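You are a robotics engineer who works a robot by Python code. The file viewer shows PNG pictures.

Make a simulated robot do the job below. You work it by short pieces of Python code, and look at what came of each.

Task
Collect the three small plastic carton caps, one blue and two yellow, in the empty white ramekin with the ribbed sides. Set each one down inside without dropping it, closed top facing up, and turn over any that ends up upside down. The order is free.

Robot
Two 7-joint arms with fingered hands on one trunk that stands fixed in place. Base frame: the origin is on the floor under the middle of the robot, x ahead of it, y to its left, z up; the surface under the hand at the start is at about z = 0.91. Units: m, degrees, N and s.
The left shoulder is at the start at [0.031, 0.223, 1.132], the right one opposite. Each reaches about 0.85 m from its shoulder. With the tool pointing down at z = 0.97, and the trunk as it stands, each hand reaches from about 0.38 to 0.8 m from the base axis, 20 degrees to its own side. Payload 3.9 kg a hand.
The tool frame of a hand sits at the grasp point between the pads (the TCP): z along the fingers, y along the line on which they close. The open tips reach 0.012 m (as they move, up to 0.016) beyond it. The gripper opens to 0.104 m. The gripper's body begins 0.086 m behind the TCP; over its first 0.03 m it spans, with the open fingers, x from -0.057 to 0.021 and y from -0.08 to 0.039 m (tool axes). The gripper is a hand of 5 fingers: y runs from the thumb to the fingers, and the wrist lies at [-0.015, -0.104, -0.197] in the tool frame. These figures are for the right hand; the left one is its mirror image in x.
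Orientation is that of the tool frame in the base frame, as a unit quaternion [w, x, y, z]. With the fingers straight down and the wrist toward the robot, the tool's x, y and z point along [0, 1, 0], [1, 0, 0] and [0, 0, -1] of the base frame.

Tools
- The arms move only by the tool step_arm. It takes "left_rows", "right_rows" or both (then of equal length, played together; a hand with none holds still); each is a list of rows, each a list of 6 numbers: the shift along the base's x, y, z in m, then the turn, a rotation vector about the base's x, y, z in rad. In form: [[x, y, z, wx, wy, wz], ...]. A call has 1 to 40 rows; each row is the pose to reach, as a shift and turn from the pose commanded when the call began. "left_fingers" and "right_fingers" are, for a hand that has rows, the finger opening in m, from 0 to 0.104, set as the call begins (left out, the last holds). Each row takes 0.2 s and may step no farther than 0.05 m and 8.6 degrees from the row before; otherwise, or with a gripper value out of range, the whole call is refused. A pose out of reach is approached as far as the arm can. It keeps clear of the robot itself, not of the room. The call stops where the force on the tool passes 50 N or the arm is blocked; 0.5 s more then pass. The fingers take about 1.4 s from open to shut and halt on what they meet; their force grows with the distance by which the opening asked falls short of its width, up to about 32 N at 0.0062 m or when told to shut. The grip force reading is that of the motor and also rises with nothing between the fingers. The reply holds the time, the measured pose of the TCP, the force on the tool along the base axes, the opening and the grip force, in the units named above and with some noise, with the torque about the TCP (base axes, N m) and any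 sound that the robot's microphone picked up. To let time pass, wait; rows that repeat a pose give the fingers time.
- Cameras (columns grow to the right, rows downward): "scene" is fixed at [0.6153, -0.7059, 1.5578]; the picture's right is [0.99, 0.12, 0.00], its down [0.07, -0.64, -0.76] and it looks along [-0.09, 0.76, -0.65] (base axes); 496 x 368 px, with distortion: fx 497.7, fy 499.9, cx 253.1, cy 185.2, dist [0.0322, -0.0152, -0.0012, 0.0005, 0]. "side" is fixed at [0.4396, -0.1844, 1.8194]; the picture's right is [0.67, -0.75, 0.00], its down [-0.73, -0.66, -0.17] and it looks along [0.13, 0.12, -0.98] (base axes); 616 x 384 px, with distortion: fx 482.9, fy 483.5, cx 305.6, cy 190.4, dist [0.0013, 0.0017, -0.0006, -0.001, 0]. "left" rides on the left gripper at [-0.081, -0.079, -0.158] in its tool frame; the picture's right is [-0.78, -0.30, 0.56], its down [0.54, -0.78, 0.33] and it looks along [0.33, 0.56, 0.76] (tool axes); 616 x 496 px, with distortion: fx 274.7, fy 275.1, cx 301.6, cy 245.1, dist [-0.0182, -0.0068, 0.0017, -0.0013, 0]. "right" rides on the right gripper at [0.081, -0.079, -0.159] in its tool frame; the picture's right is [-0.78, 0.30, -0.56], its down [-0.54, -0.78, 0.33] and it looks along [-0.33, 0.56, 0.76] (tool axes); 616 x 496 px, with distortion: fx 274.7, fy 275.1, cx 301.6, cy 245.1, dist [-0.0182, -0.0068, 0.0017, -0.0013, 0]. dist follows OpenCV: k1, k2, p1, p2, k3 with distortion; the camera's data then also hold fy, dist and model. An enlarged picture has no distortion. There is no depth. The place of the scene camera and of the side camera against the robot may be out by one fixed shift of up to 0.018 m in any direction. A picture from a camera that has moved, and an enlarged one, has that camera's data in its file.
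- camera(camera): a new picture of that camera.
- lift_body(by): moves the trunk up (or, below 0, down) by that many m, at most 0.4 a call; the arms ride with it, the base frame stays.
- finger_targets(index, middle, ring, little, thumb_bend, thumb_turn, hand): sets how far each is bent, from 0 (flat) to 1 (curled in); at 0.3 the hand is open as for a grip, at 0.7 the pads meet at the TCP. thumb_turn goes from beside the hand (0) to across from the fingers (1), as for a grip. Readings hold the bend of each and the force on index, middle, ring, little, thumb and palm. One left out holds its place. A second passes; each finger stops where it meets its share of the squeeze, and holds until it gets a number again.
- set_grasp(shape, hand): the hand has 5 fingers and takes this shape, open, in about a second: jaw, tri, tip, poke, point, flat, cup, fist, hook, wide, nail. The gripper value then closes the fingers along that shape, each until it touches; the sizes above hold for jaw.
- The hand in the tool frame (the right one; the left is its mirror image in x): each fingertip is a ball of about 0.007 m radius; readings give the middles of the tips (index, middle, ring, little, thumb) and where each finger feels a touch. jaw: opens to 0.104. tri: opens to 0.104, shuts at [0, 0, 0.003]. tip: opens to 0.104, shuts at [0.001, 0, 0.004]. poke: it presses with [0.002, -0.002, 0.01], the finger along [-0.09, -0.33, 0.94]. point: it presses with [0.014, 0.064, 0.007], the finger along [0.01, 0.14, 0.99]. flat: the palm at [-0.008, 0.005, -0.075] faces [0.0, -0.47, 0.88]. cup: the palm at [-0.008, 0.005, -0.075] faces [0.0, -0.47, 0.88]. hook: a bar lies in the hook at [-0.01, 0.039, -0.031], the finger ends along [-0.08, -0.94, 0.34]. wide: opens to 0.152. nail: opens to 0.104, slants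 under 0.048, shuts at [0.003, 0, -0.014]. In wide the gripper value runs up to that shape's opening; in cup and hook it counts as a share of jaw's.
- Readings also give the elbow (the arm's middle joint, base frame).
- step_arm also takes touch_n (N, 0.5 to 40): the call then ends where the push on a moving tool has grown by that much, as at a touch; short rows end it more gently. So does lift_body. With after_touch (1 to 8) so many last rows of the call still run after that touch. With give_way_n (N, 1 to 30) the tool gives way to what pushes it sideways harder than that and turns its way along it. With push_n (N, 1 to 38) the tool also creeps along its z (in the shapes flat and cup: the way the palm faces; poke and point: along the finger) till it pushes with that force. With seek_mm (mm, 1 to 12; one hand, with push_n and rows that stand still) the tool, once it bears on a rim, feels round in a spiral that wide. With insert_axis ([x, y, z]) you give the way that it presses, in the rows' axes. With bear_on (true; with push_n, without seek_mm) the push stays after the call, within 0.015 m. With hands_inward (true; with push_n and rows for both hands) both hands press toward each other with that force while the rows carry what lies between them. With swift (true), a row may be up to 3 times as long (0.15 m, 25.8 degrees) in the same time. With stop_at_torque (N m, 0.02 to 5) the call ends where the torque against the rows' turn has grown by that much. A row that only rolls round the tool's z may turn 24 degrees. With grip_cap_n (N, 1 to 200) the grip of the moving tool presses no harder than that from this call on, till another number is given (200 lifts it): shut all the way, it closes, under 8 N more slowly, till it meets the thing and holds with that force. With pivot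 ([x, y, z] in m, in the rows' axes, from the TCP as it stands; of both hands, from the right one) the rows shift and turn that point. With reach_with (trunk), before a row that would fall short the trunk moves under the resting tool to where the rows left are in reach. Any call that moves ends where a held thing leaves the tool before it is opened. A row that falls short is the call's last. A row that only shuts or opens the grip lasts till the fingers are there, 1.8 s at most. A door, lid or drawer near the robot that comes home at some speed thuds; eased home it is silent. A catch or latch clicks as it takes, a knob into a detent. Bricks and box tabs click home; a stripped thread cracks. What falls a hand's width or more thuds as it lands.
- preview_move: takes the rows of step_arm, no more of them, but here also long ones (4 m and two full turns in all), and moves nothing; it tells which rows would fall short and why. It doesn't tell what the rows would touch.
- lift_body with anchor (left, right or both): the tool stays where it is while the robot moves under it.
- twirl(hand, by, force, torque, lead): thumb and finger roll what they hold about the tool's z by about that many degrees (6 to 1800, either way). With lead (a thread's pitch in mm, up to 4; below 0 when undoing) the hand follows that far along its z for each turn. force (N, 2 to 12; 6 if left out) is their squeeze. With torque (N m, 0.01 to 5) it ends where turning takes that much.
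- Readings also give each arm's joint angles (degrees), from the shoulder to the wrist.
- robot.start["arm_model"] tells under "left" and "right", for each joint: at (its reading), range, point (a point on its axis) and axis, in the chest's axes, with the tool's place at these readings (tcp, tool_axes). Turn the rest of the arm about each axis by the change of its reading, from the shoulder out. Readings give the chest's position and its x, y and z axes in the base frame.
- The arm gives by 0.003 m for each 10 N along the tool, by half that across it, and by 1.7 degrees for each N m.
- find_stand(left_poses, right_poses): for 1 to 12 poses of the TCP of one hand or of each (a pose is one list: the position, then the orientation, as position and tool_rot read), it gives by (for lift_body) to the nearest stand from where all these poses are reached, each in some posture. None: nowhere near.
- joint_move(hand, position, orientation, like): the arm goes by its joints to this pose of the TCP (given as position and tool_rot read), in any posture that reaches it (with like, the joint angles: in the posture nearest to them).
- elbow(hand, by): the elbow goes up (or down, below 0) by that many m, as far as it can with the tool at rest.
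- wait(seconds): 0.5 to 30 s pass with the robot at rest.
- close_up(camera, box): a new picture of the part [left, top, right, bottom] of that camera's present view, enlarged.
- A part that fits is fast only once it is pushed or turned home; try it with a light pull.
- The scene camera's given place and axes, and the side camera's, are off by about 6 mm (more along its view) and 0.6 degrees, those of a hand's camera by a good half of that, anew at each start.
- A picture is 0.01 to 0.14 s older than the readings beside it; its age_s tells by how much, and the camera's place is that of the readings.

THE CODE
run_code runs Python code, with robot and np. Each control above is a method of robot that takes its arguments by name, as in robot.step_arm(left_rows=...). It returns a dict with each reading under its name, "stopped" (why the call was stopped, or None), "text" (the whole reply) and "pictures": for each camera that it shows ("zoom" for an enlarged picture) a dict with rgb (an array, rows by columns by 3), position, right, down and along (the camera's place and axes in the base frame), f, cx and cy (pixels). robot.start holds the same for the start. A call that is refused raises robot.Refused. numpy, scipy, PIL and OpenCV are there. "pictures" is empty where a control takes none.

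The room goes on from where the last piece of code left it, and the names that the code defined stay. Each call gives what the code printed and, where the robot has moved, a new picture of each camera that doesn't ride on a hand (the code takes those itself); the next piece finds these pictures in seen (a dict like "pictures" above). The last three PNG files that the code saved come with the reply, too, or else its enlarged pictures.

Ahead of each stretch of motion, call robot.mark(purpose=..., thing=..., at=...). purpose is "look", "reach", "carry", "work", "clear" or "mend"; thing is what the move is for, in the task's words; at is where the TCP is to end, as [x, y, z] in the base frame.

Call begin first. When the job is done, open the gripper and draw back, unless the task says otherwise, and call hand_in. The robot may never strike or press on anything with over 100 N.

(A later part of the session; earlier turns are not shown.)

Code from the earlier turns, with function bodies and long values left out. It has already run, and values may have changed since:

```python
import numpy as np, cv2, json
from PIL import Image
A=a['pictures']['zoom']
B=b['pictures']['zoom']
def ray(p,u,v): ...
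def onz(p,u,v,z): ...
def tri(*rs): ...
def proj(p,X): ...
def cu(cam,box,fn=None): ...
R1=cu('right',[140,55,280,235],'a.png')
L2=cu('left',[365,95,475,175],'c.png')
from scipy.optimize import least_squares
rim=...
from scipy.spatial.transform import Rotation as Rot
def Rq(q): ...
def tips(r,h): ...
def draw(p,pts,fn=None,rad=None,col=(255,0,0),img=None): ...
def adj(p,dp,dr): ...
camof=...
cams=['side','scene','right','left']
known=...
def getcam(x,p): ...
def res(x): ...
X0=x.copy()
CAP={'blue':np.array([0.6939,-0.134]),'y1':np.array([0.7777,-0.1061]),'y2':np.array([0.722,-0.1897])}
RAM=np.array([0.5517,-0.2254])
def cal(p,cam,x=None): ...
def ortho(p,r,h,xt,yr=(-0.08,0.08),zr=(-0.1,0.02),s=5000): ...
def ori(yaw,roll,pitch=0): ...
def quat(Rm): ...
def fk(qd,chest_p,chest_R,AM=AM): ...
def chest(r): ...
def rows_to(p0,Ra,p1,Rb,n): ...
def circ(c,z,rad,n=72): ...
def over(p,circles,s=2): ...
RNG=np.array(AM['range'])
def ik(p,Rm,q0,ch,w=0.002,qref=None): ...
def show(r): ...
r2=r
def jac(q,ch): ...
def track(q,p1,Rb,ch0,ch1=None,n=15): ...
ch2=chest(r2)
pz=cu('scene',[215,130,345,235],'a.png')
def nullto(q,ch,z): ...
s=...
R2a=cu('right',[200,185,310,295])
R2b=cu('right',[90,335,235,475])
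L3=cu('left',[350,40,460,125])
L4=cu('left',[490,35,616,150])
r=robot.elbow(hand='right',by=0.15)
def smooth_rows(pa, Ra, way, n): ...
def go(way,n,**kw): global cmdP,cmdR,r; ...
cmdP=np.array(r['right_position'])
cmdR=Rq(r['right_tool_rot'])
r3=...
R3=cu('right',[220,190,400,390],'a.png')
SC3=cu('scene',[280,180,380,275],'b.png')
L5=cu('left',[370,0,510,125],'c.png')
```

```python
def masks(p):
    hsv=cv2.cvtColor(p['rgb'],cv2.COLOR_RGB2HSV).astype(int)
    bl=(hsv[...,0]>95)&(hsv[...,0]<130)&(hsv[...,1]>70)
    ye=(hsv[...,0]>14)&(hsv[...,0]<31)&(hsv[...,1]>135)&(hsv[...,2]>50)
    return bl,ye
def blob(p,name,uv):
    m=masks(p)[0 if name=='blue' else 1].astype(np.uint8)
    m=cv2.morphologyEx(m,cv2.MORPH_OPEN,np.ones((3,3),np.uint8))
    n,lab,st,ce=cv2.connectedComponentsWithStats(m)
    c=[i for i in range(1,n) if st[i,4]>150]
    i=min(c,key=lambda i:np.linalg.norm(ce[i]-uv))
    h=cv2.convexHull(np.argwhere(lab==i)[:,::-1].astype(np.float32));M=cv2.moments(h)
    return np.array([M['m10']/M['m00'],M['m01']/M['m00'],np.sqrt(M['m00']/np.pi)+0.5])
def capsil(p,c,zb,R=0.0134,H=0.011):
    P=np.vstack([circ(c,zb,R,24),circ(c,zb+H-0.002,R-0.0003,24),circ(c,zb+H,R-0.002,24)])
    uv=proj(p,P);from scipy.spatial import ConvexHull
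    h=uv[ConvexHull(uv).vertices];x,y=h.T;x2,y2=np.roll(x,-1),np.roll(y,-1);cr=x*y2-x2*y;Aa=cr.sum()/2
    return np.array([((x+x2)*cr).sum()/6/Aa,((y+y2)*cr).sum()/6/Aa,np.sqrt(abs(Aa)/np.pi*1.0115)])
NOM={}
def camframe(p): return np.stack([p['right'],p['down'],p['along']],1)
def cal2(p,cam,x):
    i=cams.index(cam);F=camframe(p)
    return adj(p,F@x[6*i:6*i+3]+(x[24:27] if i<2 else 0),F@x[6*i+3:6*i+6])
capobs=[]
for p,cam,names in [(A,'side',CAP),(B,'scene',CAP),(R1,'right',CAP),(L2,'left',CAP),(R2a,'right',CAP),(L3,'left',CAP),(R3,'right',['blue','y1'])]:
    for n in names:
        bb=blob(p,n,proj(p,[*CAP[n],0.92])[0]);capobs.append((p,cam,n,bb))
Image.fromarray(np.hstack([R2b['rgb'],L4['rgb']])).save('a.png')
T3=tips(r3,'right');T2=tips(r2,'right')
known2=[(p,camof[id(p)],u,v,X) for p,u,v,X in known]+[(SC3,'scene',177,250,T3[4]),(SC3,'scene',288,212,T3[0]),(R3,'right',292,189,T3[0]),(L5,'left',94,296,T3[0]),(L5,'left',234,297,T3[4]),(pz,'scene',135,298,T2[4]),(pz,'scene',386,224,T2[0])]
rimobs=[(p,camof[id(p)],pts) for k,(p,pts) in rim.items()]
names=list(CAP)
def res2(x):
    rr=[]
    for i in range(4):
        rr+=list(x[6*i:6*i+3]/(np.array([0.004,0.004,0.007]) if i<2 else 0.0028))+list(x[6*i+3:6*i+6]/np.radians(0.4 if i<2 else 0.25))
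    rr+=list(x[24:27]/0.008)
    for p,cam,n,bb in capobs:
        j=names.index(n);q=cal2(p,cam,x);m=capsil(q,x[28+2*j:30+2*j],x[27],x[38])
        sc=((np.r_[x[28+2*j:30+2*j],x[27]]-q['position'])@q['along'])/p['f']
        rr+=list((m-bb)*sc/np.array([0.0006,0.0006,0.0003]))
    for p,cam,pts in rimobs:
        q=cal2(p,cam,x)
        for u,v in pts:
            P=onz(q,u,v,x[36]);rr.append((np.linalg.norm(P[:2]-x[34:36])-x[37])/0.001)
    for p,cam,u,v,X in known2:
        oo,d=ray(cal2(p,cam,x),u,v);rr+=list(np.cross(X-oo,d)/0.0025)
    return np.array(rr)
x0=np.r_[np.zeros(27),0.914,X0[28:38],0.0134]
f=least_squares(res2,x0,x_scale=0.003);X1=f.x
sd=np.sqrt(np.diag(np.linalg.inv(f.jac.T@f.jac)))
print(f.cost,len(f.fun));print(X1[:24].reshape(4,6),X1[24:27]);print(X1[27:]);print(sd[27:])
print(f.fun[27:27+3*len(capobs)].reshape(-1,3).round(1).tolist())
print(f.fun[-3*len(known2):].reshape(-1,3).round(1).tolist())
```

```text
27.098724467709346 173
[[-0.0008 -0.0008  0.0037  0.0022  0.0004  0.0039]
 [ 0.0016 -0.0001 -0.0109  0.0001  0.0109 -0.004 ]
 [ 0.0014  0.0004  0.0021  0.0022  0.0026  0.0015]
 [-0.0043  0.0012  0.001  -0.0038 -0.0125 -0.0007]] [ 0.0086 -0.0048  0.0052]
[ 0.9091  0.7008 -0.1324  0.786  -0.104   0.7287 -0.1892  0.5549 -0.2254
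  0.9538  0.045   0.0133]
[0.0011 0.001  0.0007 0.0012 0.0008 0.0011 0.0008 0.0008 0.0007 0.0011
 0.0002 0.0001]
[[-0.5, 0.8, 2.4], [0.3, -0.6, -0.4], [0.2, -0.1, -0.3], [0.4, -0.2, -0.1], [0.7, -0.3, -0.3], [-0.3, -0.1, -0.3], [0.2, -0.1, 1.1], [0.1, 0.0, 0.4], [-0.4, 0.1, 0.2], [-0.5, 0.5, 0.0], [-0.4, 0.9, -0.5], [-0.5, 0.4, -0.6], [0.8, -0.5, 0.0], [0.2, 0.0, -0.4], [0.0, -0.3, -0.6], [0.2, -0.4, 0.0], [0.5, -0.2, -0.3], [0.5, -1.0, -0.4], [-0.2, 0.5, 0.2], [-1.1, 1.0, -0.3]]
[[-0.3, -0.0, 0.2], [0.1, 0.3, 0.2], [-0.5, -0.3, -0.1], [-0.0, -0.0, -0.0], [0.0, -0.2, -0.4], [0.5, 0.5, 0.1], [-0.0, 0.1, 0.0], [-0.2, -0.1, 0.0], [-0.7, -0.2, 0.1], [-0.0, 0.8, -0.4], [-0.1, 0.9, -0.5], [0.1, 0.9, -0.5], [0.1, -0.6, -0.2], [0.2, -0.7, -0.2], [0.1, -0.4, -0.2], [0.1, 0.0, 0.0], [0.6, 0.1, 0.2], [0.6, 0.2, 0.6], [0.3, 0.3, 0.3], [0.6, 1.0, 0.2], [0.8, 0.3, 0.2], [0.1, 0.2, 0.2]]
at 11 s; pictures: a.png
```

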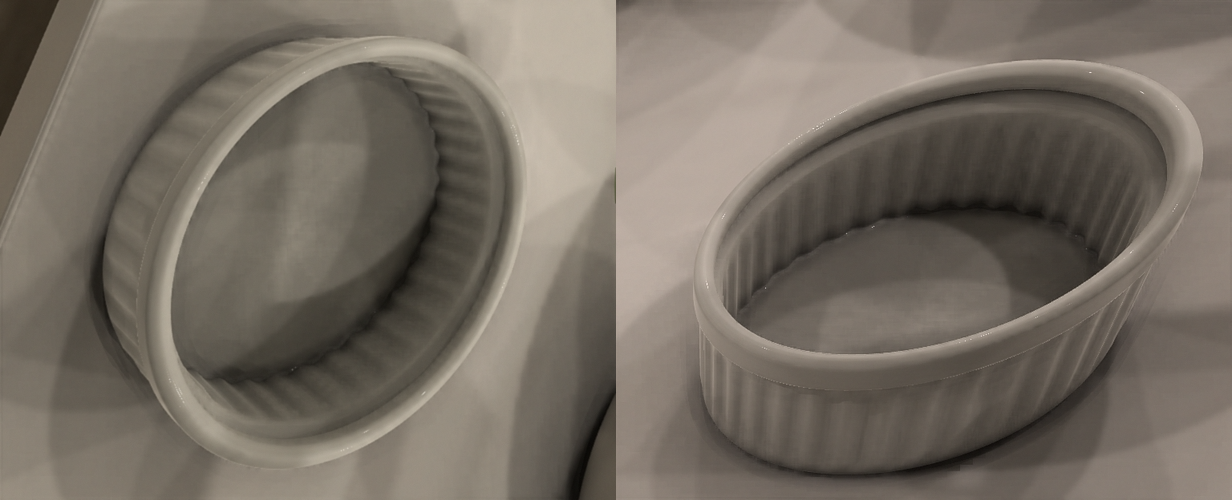

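```python
def totool(r,X): return Rq(r['right_tool_rot']).T@(np.array(X)-r['right_position'])
qR,qL,qS=cal2(R3,'right',X1),cal2(L5,'left',X1),cal2(SC3,'scene',X1)
for n,oo in {'idx tip':[(qR,292,189),(qL,94,296),(qS,288,212)],'idx DIP hub':[(qR,305,141),(qL,55,300)],'idx PIP hub':[(qR,357,82),(qL,113,229)],
 'th IP hub+':[(qR,232,378),(qL,229,287)],'th tip':[(qL,234,297),(qS,177,250),(qR,229,360)],'th MCP':[(qS,142,147),(qR,345,405),(qL,205,185)]}.items():
    X,e=tri(*[ray(*o) for o in oo]);print(n,totool(r3,X),np.array(e))
Image.fromarray(ortho(qR,r3,'right',0.009,zr=(-0.08,0.02))).save('a.png')
Image.fromarray(ortho(qS,r3,'right',-0.001,zr=(-0.08,0.02))).save('b.png')
cs=[circ(X1[34:36],0.952,0.045),circ(X1[34:36],0.952,0.0395),circ(X1[34:36],0.917,0.0378),circ(X1[34:36],0.909,0.042)]
Image.fromarray(np.hstack([over(cal2(R2b,'right',X1),cs,1),over(cal2(L4,'left',X1),cs,1)])).save('c.png')
```

```text
idx tip [0.002  0.0268 0.0036] [0.0003 0.0006 0.0003]
idx DIP hub [-0.0032  0.0544  0.0162] [0.0006 0.0006]
idx PIP hub [ 0.1657 -0.2249 -0.3048] [0.0038 0.0038]
th IP hub+ [ 0.007  -0.035  -0.0098] [0. 0.]
th tip [ 0.0022 -0.0275  0.0048] [0.001  0.0006 0.0005]
th MCP [ 0.0022 -0.041  -0.0501] [0.0002 0.0007 0.0006]
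at 11 s; pictures: a.png, b.png, c.png
```

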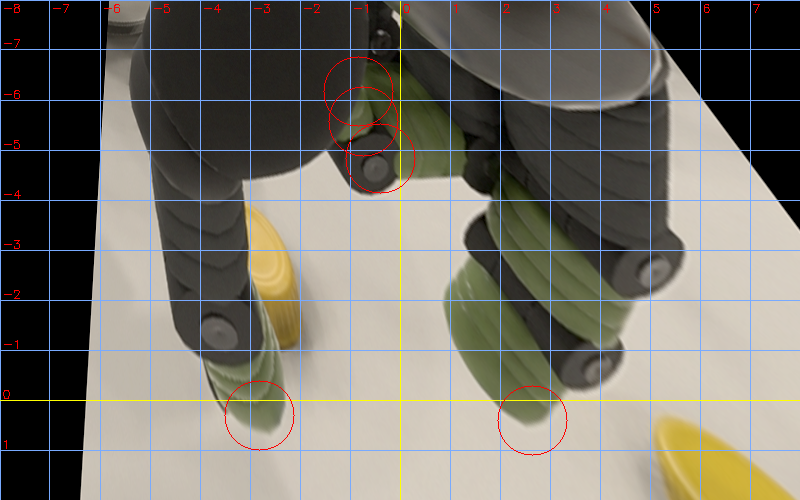

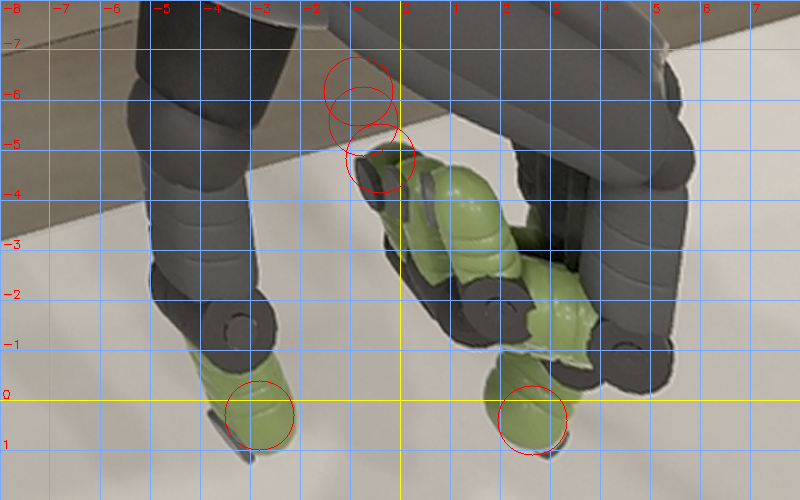

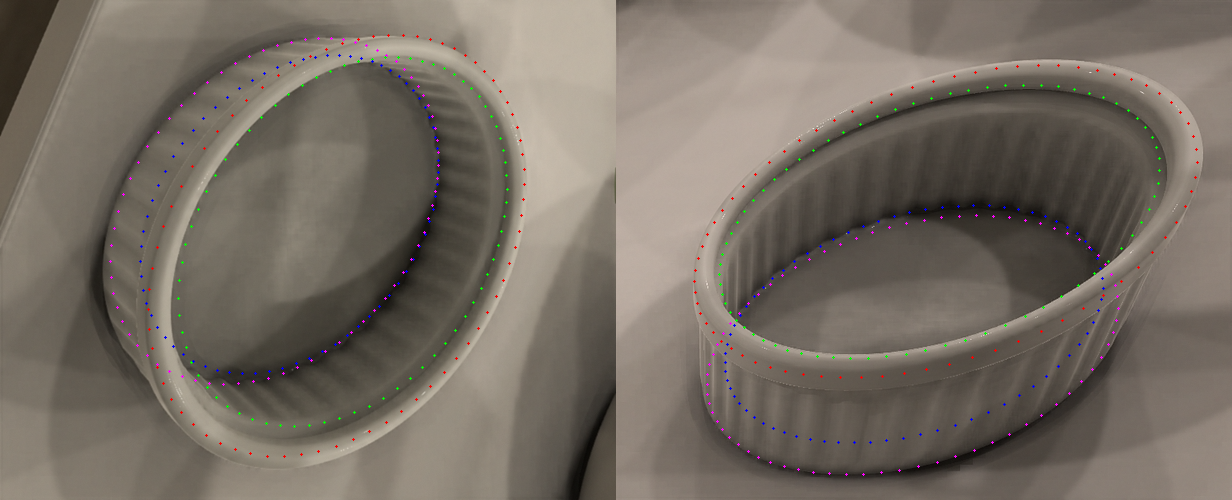

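```python
CAP={n:X1[28+2*j:30+2*j].copy() for j,n in enumerate(names)};RAM=X1[34:36].copy();ZT=X1[27]
robot.mark(purpose='reach',thing='blue carton cap',at=[0.712,-0.12,0.922])
r=robot.set_grasp(shape='poke',hand='right');show(r);r4=r
R4=cu('right',[220,190,400,390],'a.png')
SC4=cu('scene',[280,180,380,275],'b.png')
Image.fromarray(np.vstack([ortho(cal2(R4,'right',X1),r4,'right',0.012,zr=(-0.08,0.02)),ortho(cal2(SC4,'scene',X1),r4,'right',0.002,zr=(-0.08,0.02))])).save('c.png')
```

```text
t 12.9 stopped None
   position [0.6906, -0.1367, 0.9738]
   tool_rot [0.114, 0.496, 0.858, -0.066]
   ft_force [0.4, 0.2, -0.5]
   ft_torque [-0.01, 0.0, -0.03]
   finger_gap 0.0002
   grip_force 0.0
   bend [0.7, 0.91, 0.93, 0.92, 1.0, 0.92]
   finger forces [0.0, 0.1, 0.0, 0.0, 0.1, 0.0]
   fingertips [[0.003, 0.0024, 0.004], [-0.0088, -0.0029, -0.0445], [-0.0246, -0.0072, -0.0523], [-0.0392, -0.009, -0.0564], [0.0117, -0.0011, -0.0381]]
   joint angles [135.1, 25.3, -112.1, 72.5, 96.0, -58.4, 13.2]
   elbow [0.3428, -0.3463, 1.1533]
   chest [0.0419, -0.0004, 1.0079] [0.9704, 0.0001, -0.2413] [-0.13, 0.261] left [0.4337, 0.0424, 1.0751]
at 13 s; pictures: scene, side, a.png, b.png, c.png
```

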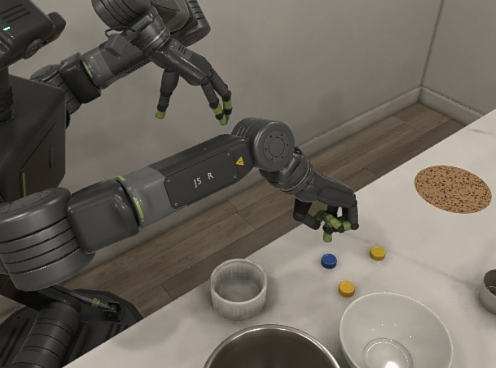

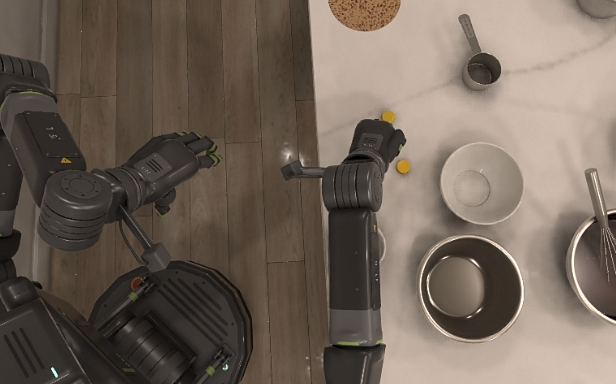

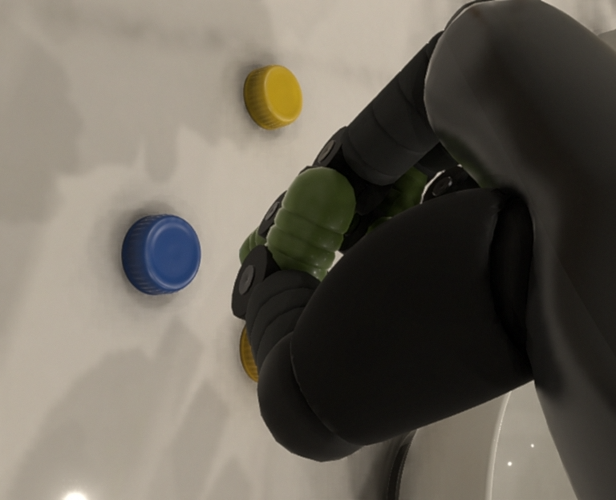

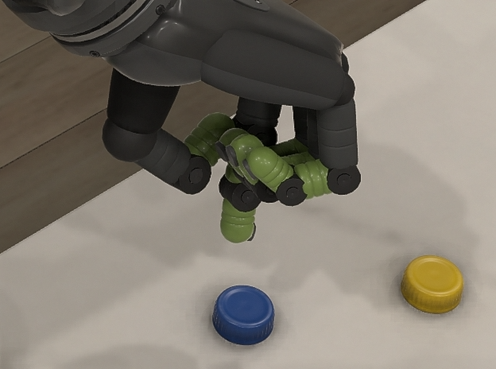

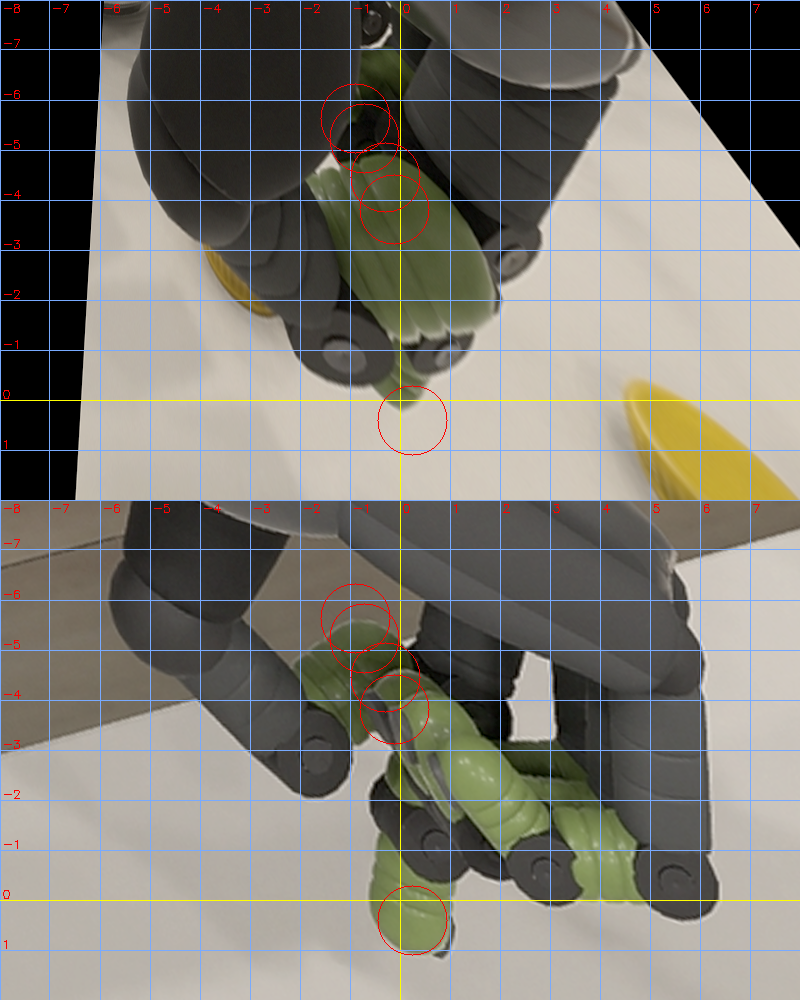

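```python
r=robot.finger_targets(hand='right',middle=0.28,ring=0.28,little=0.28,thumb_bend=0.36,thumb_turn=1.0);show(r);r5=r
R5=cu('right',[220,190,400,390],'a.png')
SC5=cu('scene',[280,180,380,275],'b.png')
Image.fromarray(np.vstack([ortho(cal2(R5,'right',X1),r5,'right',0.012,zr=(-0.08,0.02)),ortho(cal2(SC5,'scene',X1),r5,'right',0.002,zr=(-0.08,0.02))])).save('c.png')
```

```text
t 14.2 stopped None
   position [0.6907, -0.1366, 0.9736]
   tool_rot [0.114, 0.496, 0.858, -0.066]
   ft_force [0.4, -0.4, -0.7]
   ft_torque [0.02, 0.0, -0.03]
   finger_gap 0.0282
   grip_force 0.0
   bend [0.71, 0.71, 0.73, 0.74, 0.46, 0.99]
   finger forces [0.0, 0.0, 0.1, 0.0, 0.0, 0.0]
   fingertips [[0.0015, 0.0001, 0.0033], [-0.0092, 0.0199, -0.0126], [-0.0269, 0.013, -0.0196], [-0.0458, 0.0094, -0.0294], [0.0027, -0.0414, 0.0033]]
   joint angles [135.1, 25.2, -112.1, 72.4, 96.1, -58.5, 13.2]
   elbow [0.3428, -0.3463, 1.1533]
   chest [0.042, -0.0004, 1.0079] [0.9704, 0.0001, -0.2414] [-0.13, 0.261] left [0.4337, 0.0424, 1.075]
at 14 s; pictures: scene, side, a.png, b.png, c.png
```

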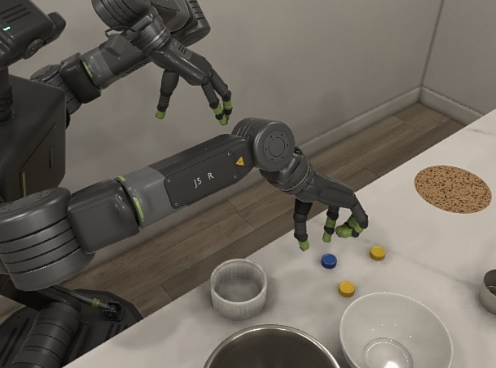

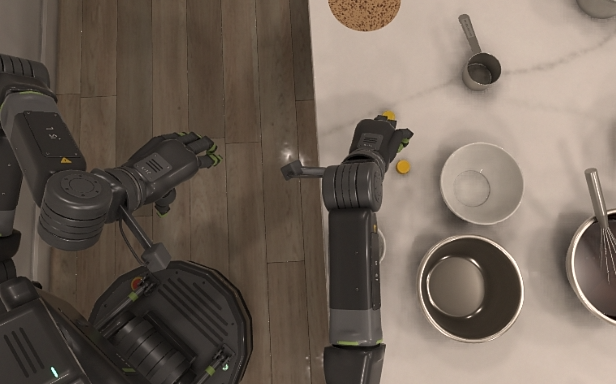

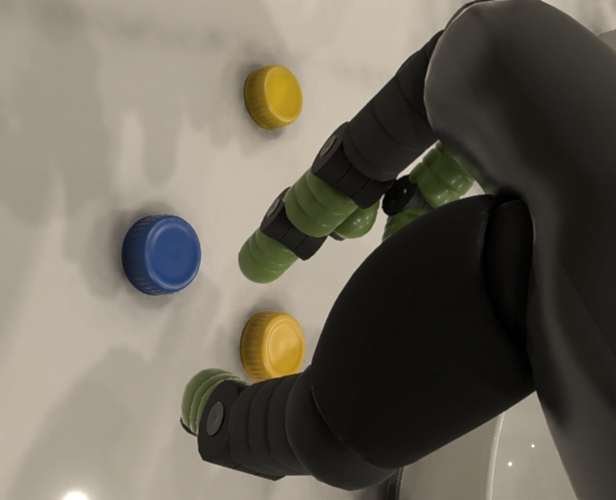

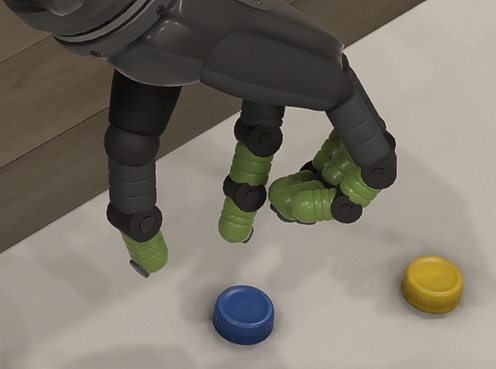

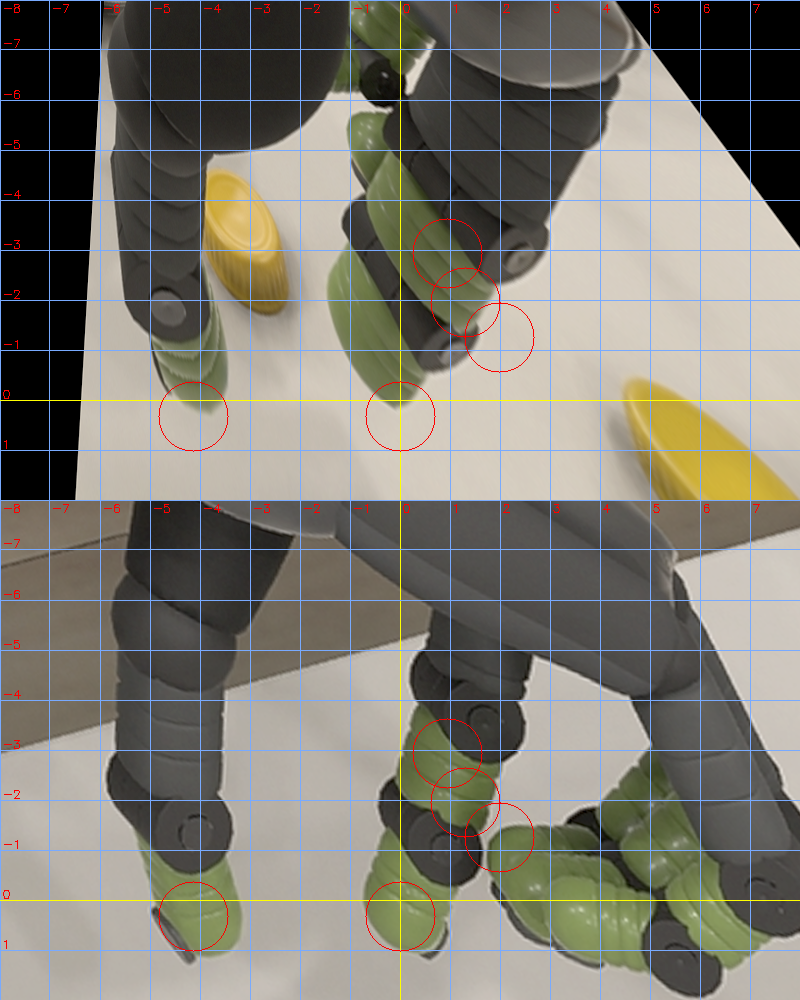

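```python
print(r5['text'])
s=robot.camera(camera='right');print(s['text']);Image.fromarray(s['pictures']['right']['rgb']).save('a.png')
```

```text
clock: 14.2
left_position: [0.4337, 0.0424, 1.075]
left_tool_rot: [-0.001, 0.707, 0.708, 0.001]
left_ft_force: [-0.3, -0.2, -0.8]
left_mean force: [0.22, 0.1, -0.18]
left_ft_torque: [-0.02, -0.03, -0.01]
left_finger_gap: 0.1037
left_grip_force: 0.0
left_shape: jaw
left_bend: [0.3, 0.3, 0.3, 0.3, 0.3, 0.97]
left_finger forces: [0.0, 0.1, 0.1, 0.0, 0.1, 0.0]
left_fingertips: [[-0.0064, 0.0576, 0.0029], [0.0111, 0.0581, 0.0038], [0.0275, 0.0598, -0.0007], [0.0431, 0.0567, -0.0186], [-0.0001, -0.0588, 0.0022]]
left_joint angles: [128.1, 21.5, -62.0, 107.5, 84.8, -115.6, 82.0]
left_elbow: [0.3559, 0.3268, 1.1352]
right_position: [0.6907, -0.1366, 0.9736]
right_tool_rot: [0.114, 0.496, 0.858, -0.066]
right_ft_force: [0.4, -0.4, -0.7]
right_mean force: [-0.17, 0.12, -0.03]
right_ft_torque: [0.02, 0.0, -0.03]
right_finger_gap: 0.0282
right_grip_force: 0.0
right_shape: fingers
right_bend: [0.71, 0.71, 0.73, 0.74, 0.46, 0.99]
right_finger forces: [0.0, 0.0, 0.1, 0.0, 0.0, 0.0]
right_fingertips: [[0.0015, 0.0001, 0.0033], [-0.0092, 0.0199, -0.0126], [-0.0269, 0.013, -0.0196], [-0.0458, 0.0094, -0.0294], [0.0027, -0.0414, 0.0033]]
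right_joint angles: [135.1, 25.2, -112.1, 72.4, 96.1, -58.5, 13.2]
right_elbow: [0.3428, -0.3463, 1.1533]
trunk travel left (down, up): [-0.13, 0.261]
chest position: [0.042, -0.0004, 1.0079]
chest axes: [[0.9704, 0.0001, -0.2414], [0.0, 1.0, 0.0003], [0.2414, -0.0003, 0.9704]]
taken
at 14 s; pictures: a.png
```

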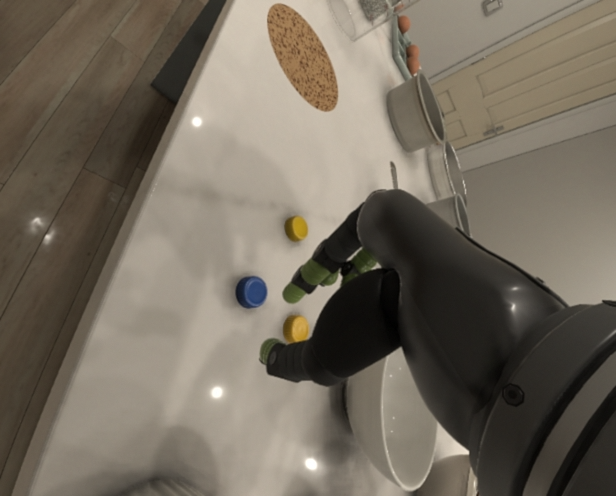

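```python
LOC=np.array([0.001,-0.023,0.003])
def pose_for(pt,yaw,roll,loc,pitch=0):
    Rm=ori(yaw,roll,pitch);return (np.array(pt)-Rm@loc,Rm)
cmdP=np.array(r['right_position'])
g=pose_for([*CAP['blue'],ZT+0.009+0.025],50,25,LOC);print(g[0])
robot.mark(purpose='reach',thing='blue carton cap',at=(g[0]-[0,0,0.025]).tolist())
r6=go([g],6,grip_cap_n=5)
R6=cu('right',[190,230,370,410],'a.png')
SC6=cu('scene',[280,190,390,290],'b.png')
```

```text
[ 0.7153 -0.1145  0.9463]
t 15.9 stopped None
   position [0.7145, -0.1144, 0.9466]
   tool_rot [0.202, 0.336, 0.917, -0.072]
   ft_force [-1.0, -0.1, -0.2]
   ft_torque [0.0, 0.0, 0.0]
   finger_gap 0.0384
   grip_force 0.0
   bend [0.71, 0.48, 0.59, 0.68, 0.37, 0.99]
   finger forces [0.0, 0.0, 0.0, 0.0, 0.1, 0.0]
   fingertips [[0.0015, 0.0001, 0.0033], [-0.0105, 0.04, -0.005], [-0.0273, 0.0289, -0.0122], [-0.0531, 0.014, -0.0234], [-0.0003, -0.0519, 0.0031]]
   joint angles [128.4, 24.7, -109.2, 71.3, 94.1, -49.9, -8.1]
   elbow [0.3563, -0.3406, 1.1297]
   chest [0.0406, 0.0008, 1.0132] [0.972, 0.0001, -0.2349] [-0.13, 0.261] left [0.4338, 0.0424, 1.075]
   off [-0.0008  0.0001  0.0003] [ 0.3113  0.0408 -0.2   ]
at 16 s; pictures: scene, side, a.png, b.png
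```

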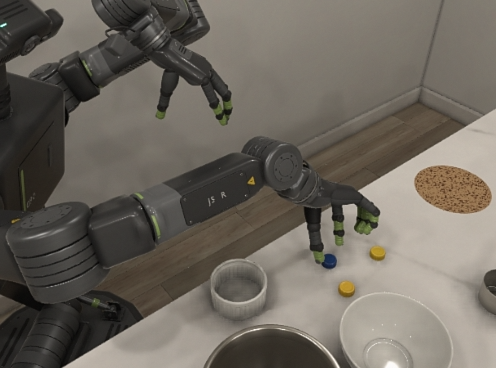

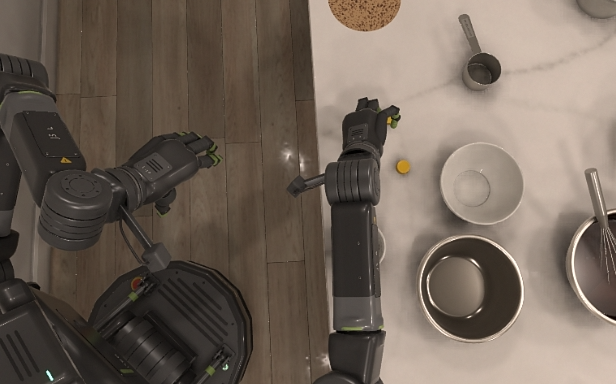

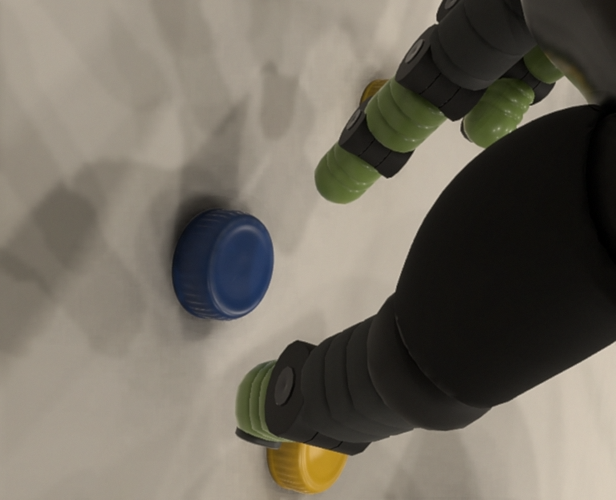

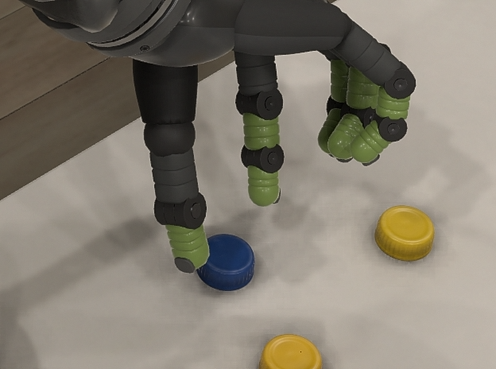

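```python
T5=tips(r5,'right');T6=tips(r6,'right')
capobs+=[(R6,'right','blue',blob(R6,'blue',[222,264])),(R5,'right','y2',blob(R5,'y2',[272,345]))]
known2+=[(R6,'right',342,176,T6[0]),(SC6,'scene',263,191,T6[0]),(SC6,'scene',190,252,T6[4]),(R5,'right',263,259,T5[0]),(SC5,'scene',235,227,T5[0]),(SC5,'scene',150,257,T5[4])]
f=least_squares(res2,X1,x_scale=0.003);X2=f.x
sd=np.sqrt(np.diag(np.linalg.inv(f.jac.T@f.jac)))
print(f.cost,len(f.fun));print(X2[:24].reshape(4,6),X2[24:27]);print(X2[27:]);print(sd[27:])
print(f.fun[27:27+3*len(capobs)].reshape(-1,3).round(1).tolist())
print(f.fun[-3*len(known2):].reshape(-1,3).round(1).tolist())
Image.fromarray(np.hstack([draw(cal2(R6,'right',X2),np.vstack([T6,T6[[0,4]]-[0,0,0.025]]),rad=0.007)[:369],draw(cal2(SC6,'scene',X2),np.vstack([T6,T6[[0,4]]-[0,0,0.025]]),rad=0.007)])).save('a.png')
Image.fromarray(draw(cal2(R6,'right',X2),np.vstack([T6,T6[[0,4]]-[0,0,0.025]]),rad=0.007)).save('b.png')
```

```text
31.807298018735462 197
[[-0.001  -0.0008  0.0038  0.0019  0.0011  0.0038]
 [ 0.0017 -0.0001 -0.0113 -0.0005  0.0109 -0.0042]
 [ 0.0011  0.0006  0.0018  0.0021  0.0041  0.002 ]
 [-0.0041  0.0011  0.0008 -0.0034 -0.0124 -0.0009]] [ 0.0085 -0.0046  0.0055]
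[ 0.9093  0.7008 -0.1328  0.7861 -0.1043  0.7289 -0.1895  0.5549 -0.2257
  0.9539  0.045   0.0133]
[0.0009 0.0008 0.0006 0.001  0.0007 0.0009 0.0007 0.0007 0.0007 0.001
 0.0002 0.0001]
[[-0.4, 0.9, 2.4], [0.2, -0.5, -0.4], [0.2, -0.2, -0.3], [0.3, -0.2, -0.1], [0.7, -0.3, -0.3], [-0.1, -0.2, -0.3], [0.2, -0.0, 1.0], [-0.2, -0.1, 0.4], [-0.5, -0.1, 0.2], [-0.3, 0.4, 0.0], [-0.4, 1.0, -0.5], [-0.6, 0.3, -0.6], [1.2, -0.1, 0.0], [0.3, 0.2, -0.4], [0.4, -0.4, -0.7], [0.5, -0.5, 0.0], [0.6, -0.2, -0.3], [0.3, -1.0, -0.5], [0.5, 0.7, 0.2], [-0.8, 1.1, -0.4], [-1.1, -1.7, -0.0], [-0.5, 1.0, 0.3]]
[[-0.3, 0.0, 0.2], [0.1, 0.3, 0.2], [-0.5, -0.3, -0.0], [-0.1, -0.0, -0.0], [0.0, -0.2, -0.4], [0.4, 0.5, 0.1], [-0.1, 0.1, 0.0], [-0.3, -0.1, 0.0], [-0.8, -0.2, 0.1], [-0.1, 0.9, -0.5], [-0.1, 0.9, -0.6], [0.1, 0.9, -0.6], [0.1, -0.6, -0.2], [0.1, -0.7, -0.3], [0.1, -0.4, -0.2], [0.1, 0.0, 0.0], [0.5, 0.1, 0.2], [0.5, 0.2, 0.5], [0.3, 0.2, 0.3], [0.5, 1.0, 0.1], [0.7, 0.3, 0.2], [0.1, 0.2, 0.2], [0.2, -0.4, 0.3], [0.3, -0.1, -0.1], [-0.2, 0.2, 0.2], [0.7, -0.0, 0.7], [0.5, -0.2, -0.1], [0.0, -0.5, -0.4]]
at 16 s; pictures: a.png, b.png
```

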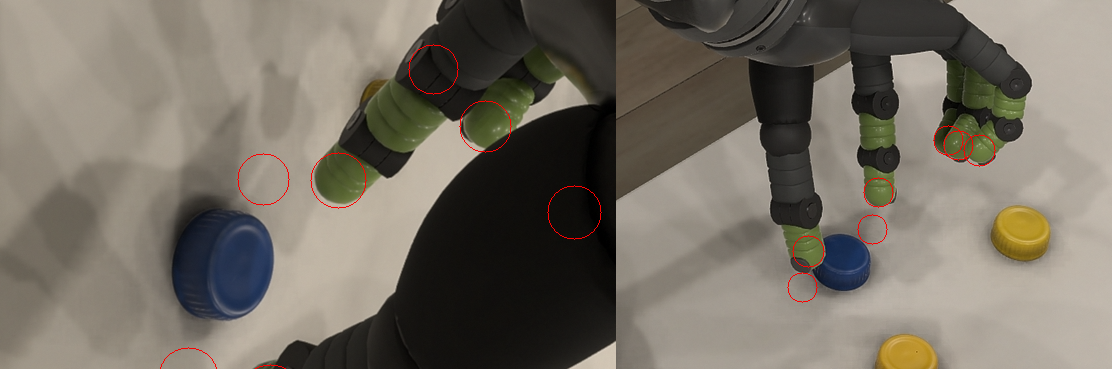

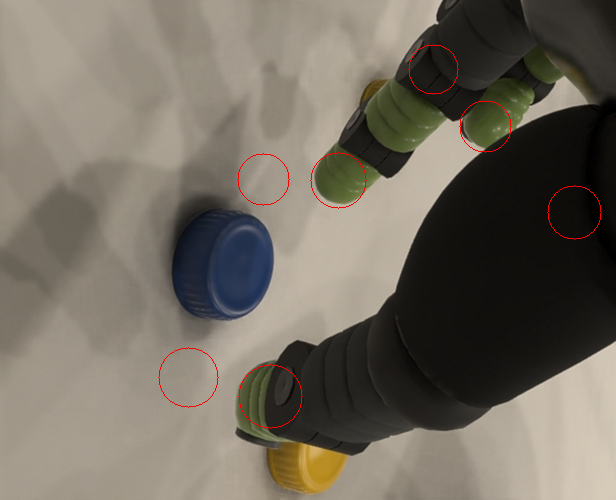

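```python
CAP={n:X2[28+2*j:30+2*j].copy() for j,n in enumerate(names)};RAM=X2[34:36].copy();ZT=X2[27]
cmdP=np.array(r['right_position'])
g=pose_for([*CAP['blue'],0.9186],50,25,LOC)
r7=go([g],4,touch_n=3,grip_cap_n=5)
T7=tips(r7,'right');print(T7)
R7=cu('right',[200,240,360,400]);SC7=cu('scene',[290,215,370,285])
Image.fromarray(over(cal2(R7,'right',X2),[circ(CAP['blue'],ZT,0.0133),circ(CAP['blue'],ZT+0.011,0.0113)],1)).save('a.png')
Image.fromarray(draw(cal2(SC7,'scene',X2),T7,rad=0.007)).save('b.png')
```

```text
t 17.4 stopped None
   position [0.7157, -0.1153, 0.9228]
   tool_rot [0.202, 0.336, 0.917, -0.072]
   ft_force [0.6, 0.0, -0.2]
   ft_torque [0.01, -0.03, -0.01]
   finger_gap 0.0384
   grip_force 0.0
   bend [0.71, 0.41, 0.53, 0.68, 0.37, 0.99]
   finger forces [0.0, 0.1, 0.0, 0.0, 0.0, 0.1]
   fingertips [[0.0015, 0.0001, 0.0033], [-0.0111, 0.0455, -0.0011], [-0.0274, 0.0336, -0.0077], [-0.0531, 0.014, -0.0234], [-0.0003, -0.0519, 0.0031]]
   joint angles [126.4, 25.3, -109.9, 72.9, 91.5, -47.8, -6.1]
   elbow [0.3574, -0.3468, 1.1134]
   chest [0.0405, 0.0008, 1.0132] [0.972, 0.0001, -0.2349] [-0.135, 0.257] left [0.4338, 0.0424, 1.075]
   off [ 0.0003 -0.0003  0.0011] [ 0.3113  0.0408 -0.2   ]
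[[ 0.7158 -0.1152  0.9192]
 [ 0.7524 -0.0868  0.9286]
 [ 0.7539 -0.1037  0.9414]
 [ 0.754  -0.1295  0.9663]
 [ 0.6834 -0.1559  0.9199]]
at 17 s; pictures: scene, side, a.png, b.png
```

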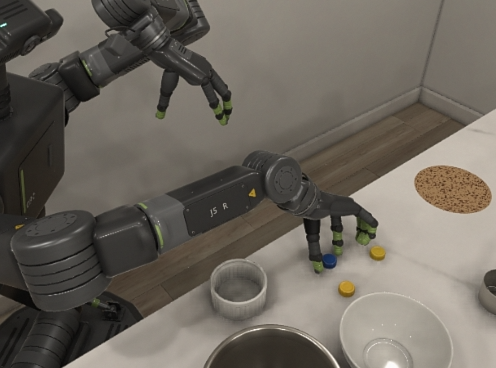

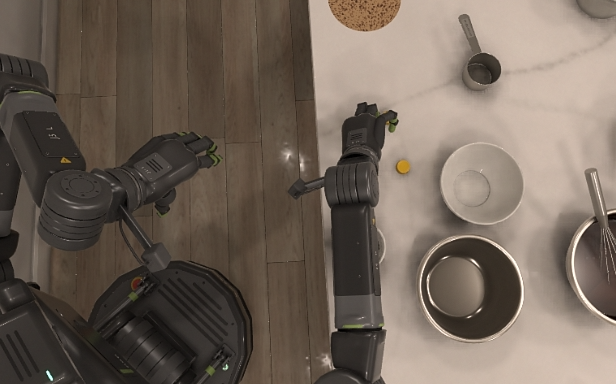

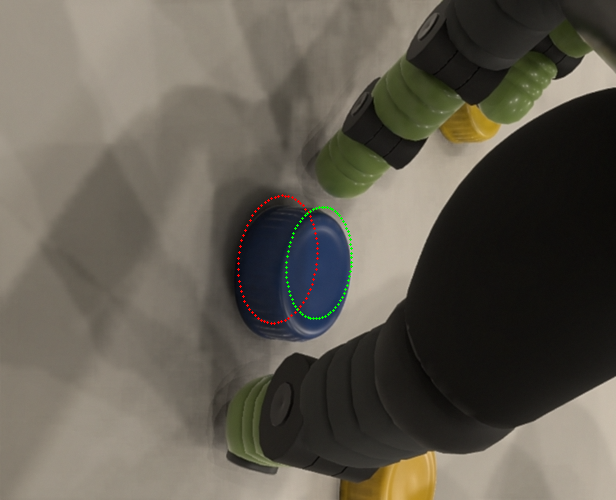

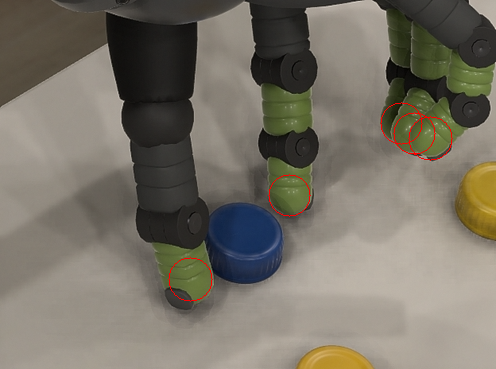

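```python
def capfit(p,cam,name,zb=None,uv=None,x=None,free=False):
    x=X2 if x is None else x;zb=ZT if zb is None else zb
    q=cal2(p,cam,x);uv=proj(q,[*CAP[name],zb+0.005])[0] if uv is None else uv
    bb=blob(p,name,uv);c0=onz(q,bb[0],bb[1],zb+0.005)[:2]
    if free:
        f=least_squares(lambda c:capsil(q,c[:2],c[2],0.0133)-bb,[*c0,zb],x_scale=0.001)
    else:
        f=least_squares(lambda c:(capsil(q,c,zb,0.0133)-bb)[:2],c0,x_scale=0.001)
    return f.x,(capsil(q,f.x[:2],f.x[2] if free else zb,0.0133)-bb)
for p,cam in [(SC3,'scene'),(SC5,'scene'),(SC7,'scene'),(R3,'right'),(R5,'right'),(R6,'right'),(R7,'right')]:
    print(cam,capfit(p,cam,'blue'),capfit(p,cam,'blue',free=True)[0])
print(totool(r7,[*capfit(R7,'right','blue')[0],ZT+0.009]),totool(r7,[*CAP['blue'],ZT+0.009]))
for p in (R3,R5,R6,R7): print(p['position'],p['age_s'])
for rr,p in ((r3,R3),(r5,R5),(r6,R6),(r7,R7)):
    print(totool(rr,p['position']),Rq(rr['right_tool_rot']).T@p['along'],fk(rr['right_joint angles'],*chest(rr))[0]-rr['right_position'])
```

```text
scene (array([ 0.7007, -0.133 ]), array([-0.    ,  0.    ,  0.0094])) [ 0.7007 -0.1329  0.9091]
scene (array([ 0.7006, -0.133 ]), array([-0.    ,  0.    , -0.1322])) [ 0.7003 -0.1356  0.9121]
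scene (array([ 0.7013, -0.1328]), array([-0.    , -0.    ,  0.8712])) [ 0.7029 -0.1202  0.8952]
right (array([ 0.7007, -0.1323]), array([ 0.    , -0.    ,  0.1312])) [ 0.7012 -0.1325  0.9087]
right (array([ 0.7009, -0.1325]), array([0.    , 0.    , 0.0878])) [ 0.7012 -0.1326  0.9089]
right (array([ 0.7016, -0.134 ]), array([ 0.    ,  0.    , -0.2395])) [ 0.701  -0.1338  0.91  ]
right (array([ 0.6997, -0.1352]), array([ 0.    ,  0.    , -0.0931])) [ 0.6995 -0.1351  0.9095]
[ 0.0013 -0.0255  0.0043] [ 0.0019 -0.023   0.004 ]
[ 0.5618 -0.0713  1.1059] 0.027
[ 0.5617 -0.0709  1.1055] 0.053
[ 0.5563 -0.0846  1.0572] 0.049
[ 0.5559 -0.0862  1.0325] 0.045
[ 0.0829 -0.0791 -0.1588] [-0.3323  0.559   0.7596] [-0.001   0.0014  0.0003]
[ 0.0826 -0.079  -0.159 ] [-0.3313  0.5588  0.7602] [-0.0013  0.002   0.0007]
[ 0.0807 -0.0789 -0.1594] [-0.3337  0.5562  0.7611] [-0.0001  0.0017  0.0027]
[ 0.0818 -0.0805 -0.1589] [-0.3347  0.5545  0.7619] [-0.0009  0.0021  0.002 ]
at 17 s; pictures: none, as the robot has not moved
```

```python
yd=cmdR[:,1]
r=go([(cmdP-0.003*yd+[0,0,-0.0015],cmdR)],1,touch_n=3,grip_cap_n=5)
r=robot.finger_targets(hand='right',thumb_bend=0.52);show(r);r8=r
R8=cu('right',[200,240,360,400],'a.png');SC8=cu('scene',[290,215,370,285],'b.png')
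print(tips(r8,'right'))
```

```text
t 18.1 stopped None
   position [0.7139, -0.1172, 0.9216]
   tool_rot [0.202, 0.337, 0.917, -0.07]
   ft_force [0.6, 0.6, 3.7]
   ft_torque [0.04, -0.03, 0.0]
   finger_gap 0.0394
   grip_force 0.7
   bend [0.71, 0.39, 0.49, 0.68, 0.37, 0.99]
   finger forces [2.8, 0.0, 0.0, 0.0, 0.0, 0.0]
   fingertips [[0.0015, 0.0017, 0.0027], [-0.0116, 0.0492, 0.0004], [-0.0271, 0.0365, -0.0064], [-0.0531, 0.014, -0.0234], [-0.0003, -0.0529, 0.0035]]
   joint angles [126.5, 25.8, -110.0, 73.7, 91.1, -47.6, -5.6]
   elbow [0.3565, -0.3459, 1.115]
   chest [0.0402, 0.0009, 1.0133] [0.9721, 0.0001, -0.2345] [-0.135, 0.257] left [0.4351, 0.044, 1.0746]
   right_touch [[0.0045, 0.0055, 0.0122], None, None, None, None]
   off [0.0005 0.0001 0.0014] [ 0.5447 -0.0442 -0.2584]
t 19.4 stopped None
   position [0.7128, -0.1181, 0.9237]
   tool_rot [0.201, 0.336, 0.917, -0.072]
   ft_force [-1.7, -0.5, 3.7]
   ft_torque [-0.06, 0.05, -0.02]
   finger_gap 0.0237
   grip_force 3.8
   bend [0.69, 0.36, 0.45, 0.68, 0.52, 1.0]
   finger forces [2.7, 0.0, 0.1, 0.1, 4.3, 0.1]
   fingertips [[0.0013, 0.0028, 0.0049], [-0.011, 0.0518, 0.0009], [-0.0267, 0.0417, -0.0035], [-0.0531, 0.014, -0.0234], [-0.0007, -0.0344, 0.0048]]
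   joint angles [126.5, 25.7, -110.0, 73.6, 91.2, -47.8, -5.7]
   elbow [0.3565, -0.3459, 1.115]
   chest [0.039, 0.0006, 1.0128] [0.9722, -0.0001, -0.2342] [-0.135, 0.257] left [0.4351, 0.0438, 1.0746]
   right_touch [[0.0014, -0.0005, 0.0062], None, None, None, [0.0009, -0.0354, 0.0085]]
[[ 0.7153 -0.1165  0.9187]
 [ 0.7542 -0.0852  0.9276]
 [ 0.7571 -0.101   0.9381]
 [ 0.7511 -0.1324  0.9672]
 [ 0.6926 -0.1461  0.9195]]
at 19 s; pictures: scene, side, a.png, b.png
```

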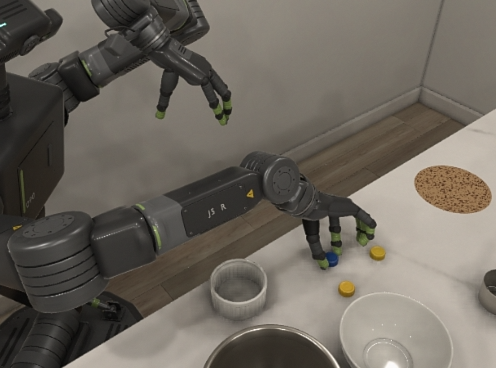

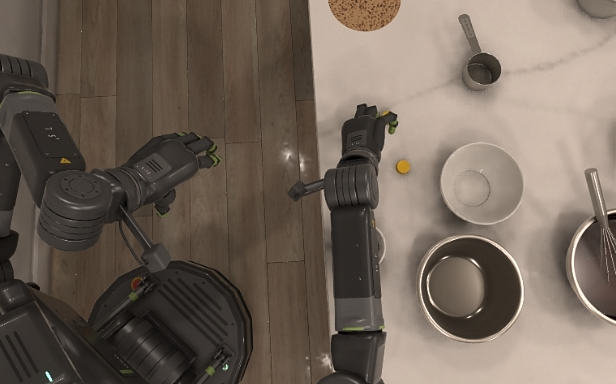

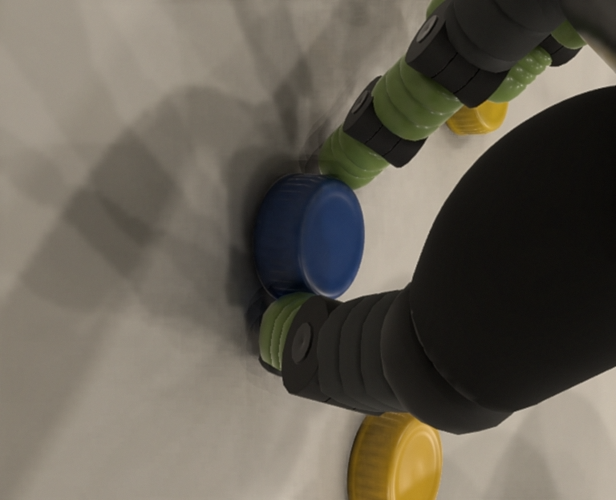

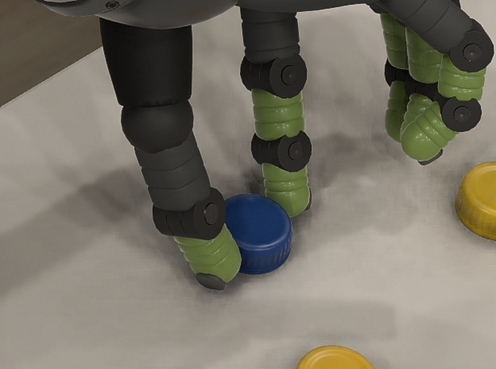

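```python
R8b=cu('right',[220,200,400,400]);SC8b=cu('scene',[285,190,385,280])
Image.fromarray(np.vstack([ortho(cal2(R8b,'right',X2),r8,'right',0.009,zr=(-0.06,0.02),yr=(-0.06,0.05),s=7000),ortho(cal2(SC8b,'scene',X2),r8,'right',-0.007,zr=(-0.06,0.02),yr=(-0.06,0.05),s=7000)])).save('a.png')
Image.fromarray(R8b['rgb']).save('b.png');Image.fromarray(SC8b['rgb']).save('c.png')
print(totool(r8,cal2(SC8b,'scene',X2)['position']),totool(r8,cal2(R8b,'right',X2)['position']))
print(capfit(R8,'right','blue',free=True,uv=[310,235]))
```

```text
[-0.5631 -0.5125 -0.455 ] [ 0.0834 -0.0778 -0.1567]
(array([ 0.7032, -0.1289,  0.9079]), array([ 0., -0.,  0.]))
at 19 s; pictures: a.png, b.png, c.png
```

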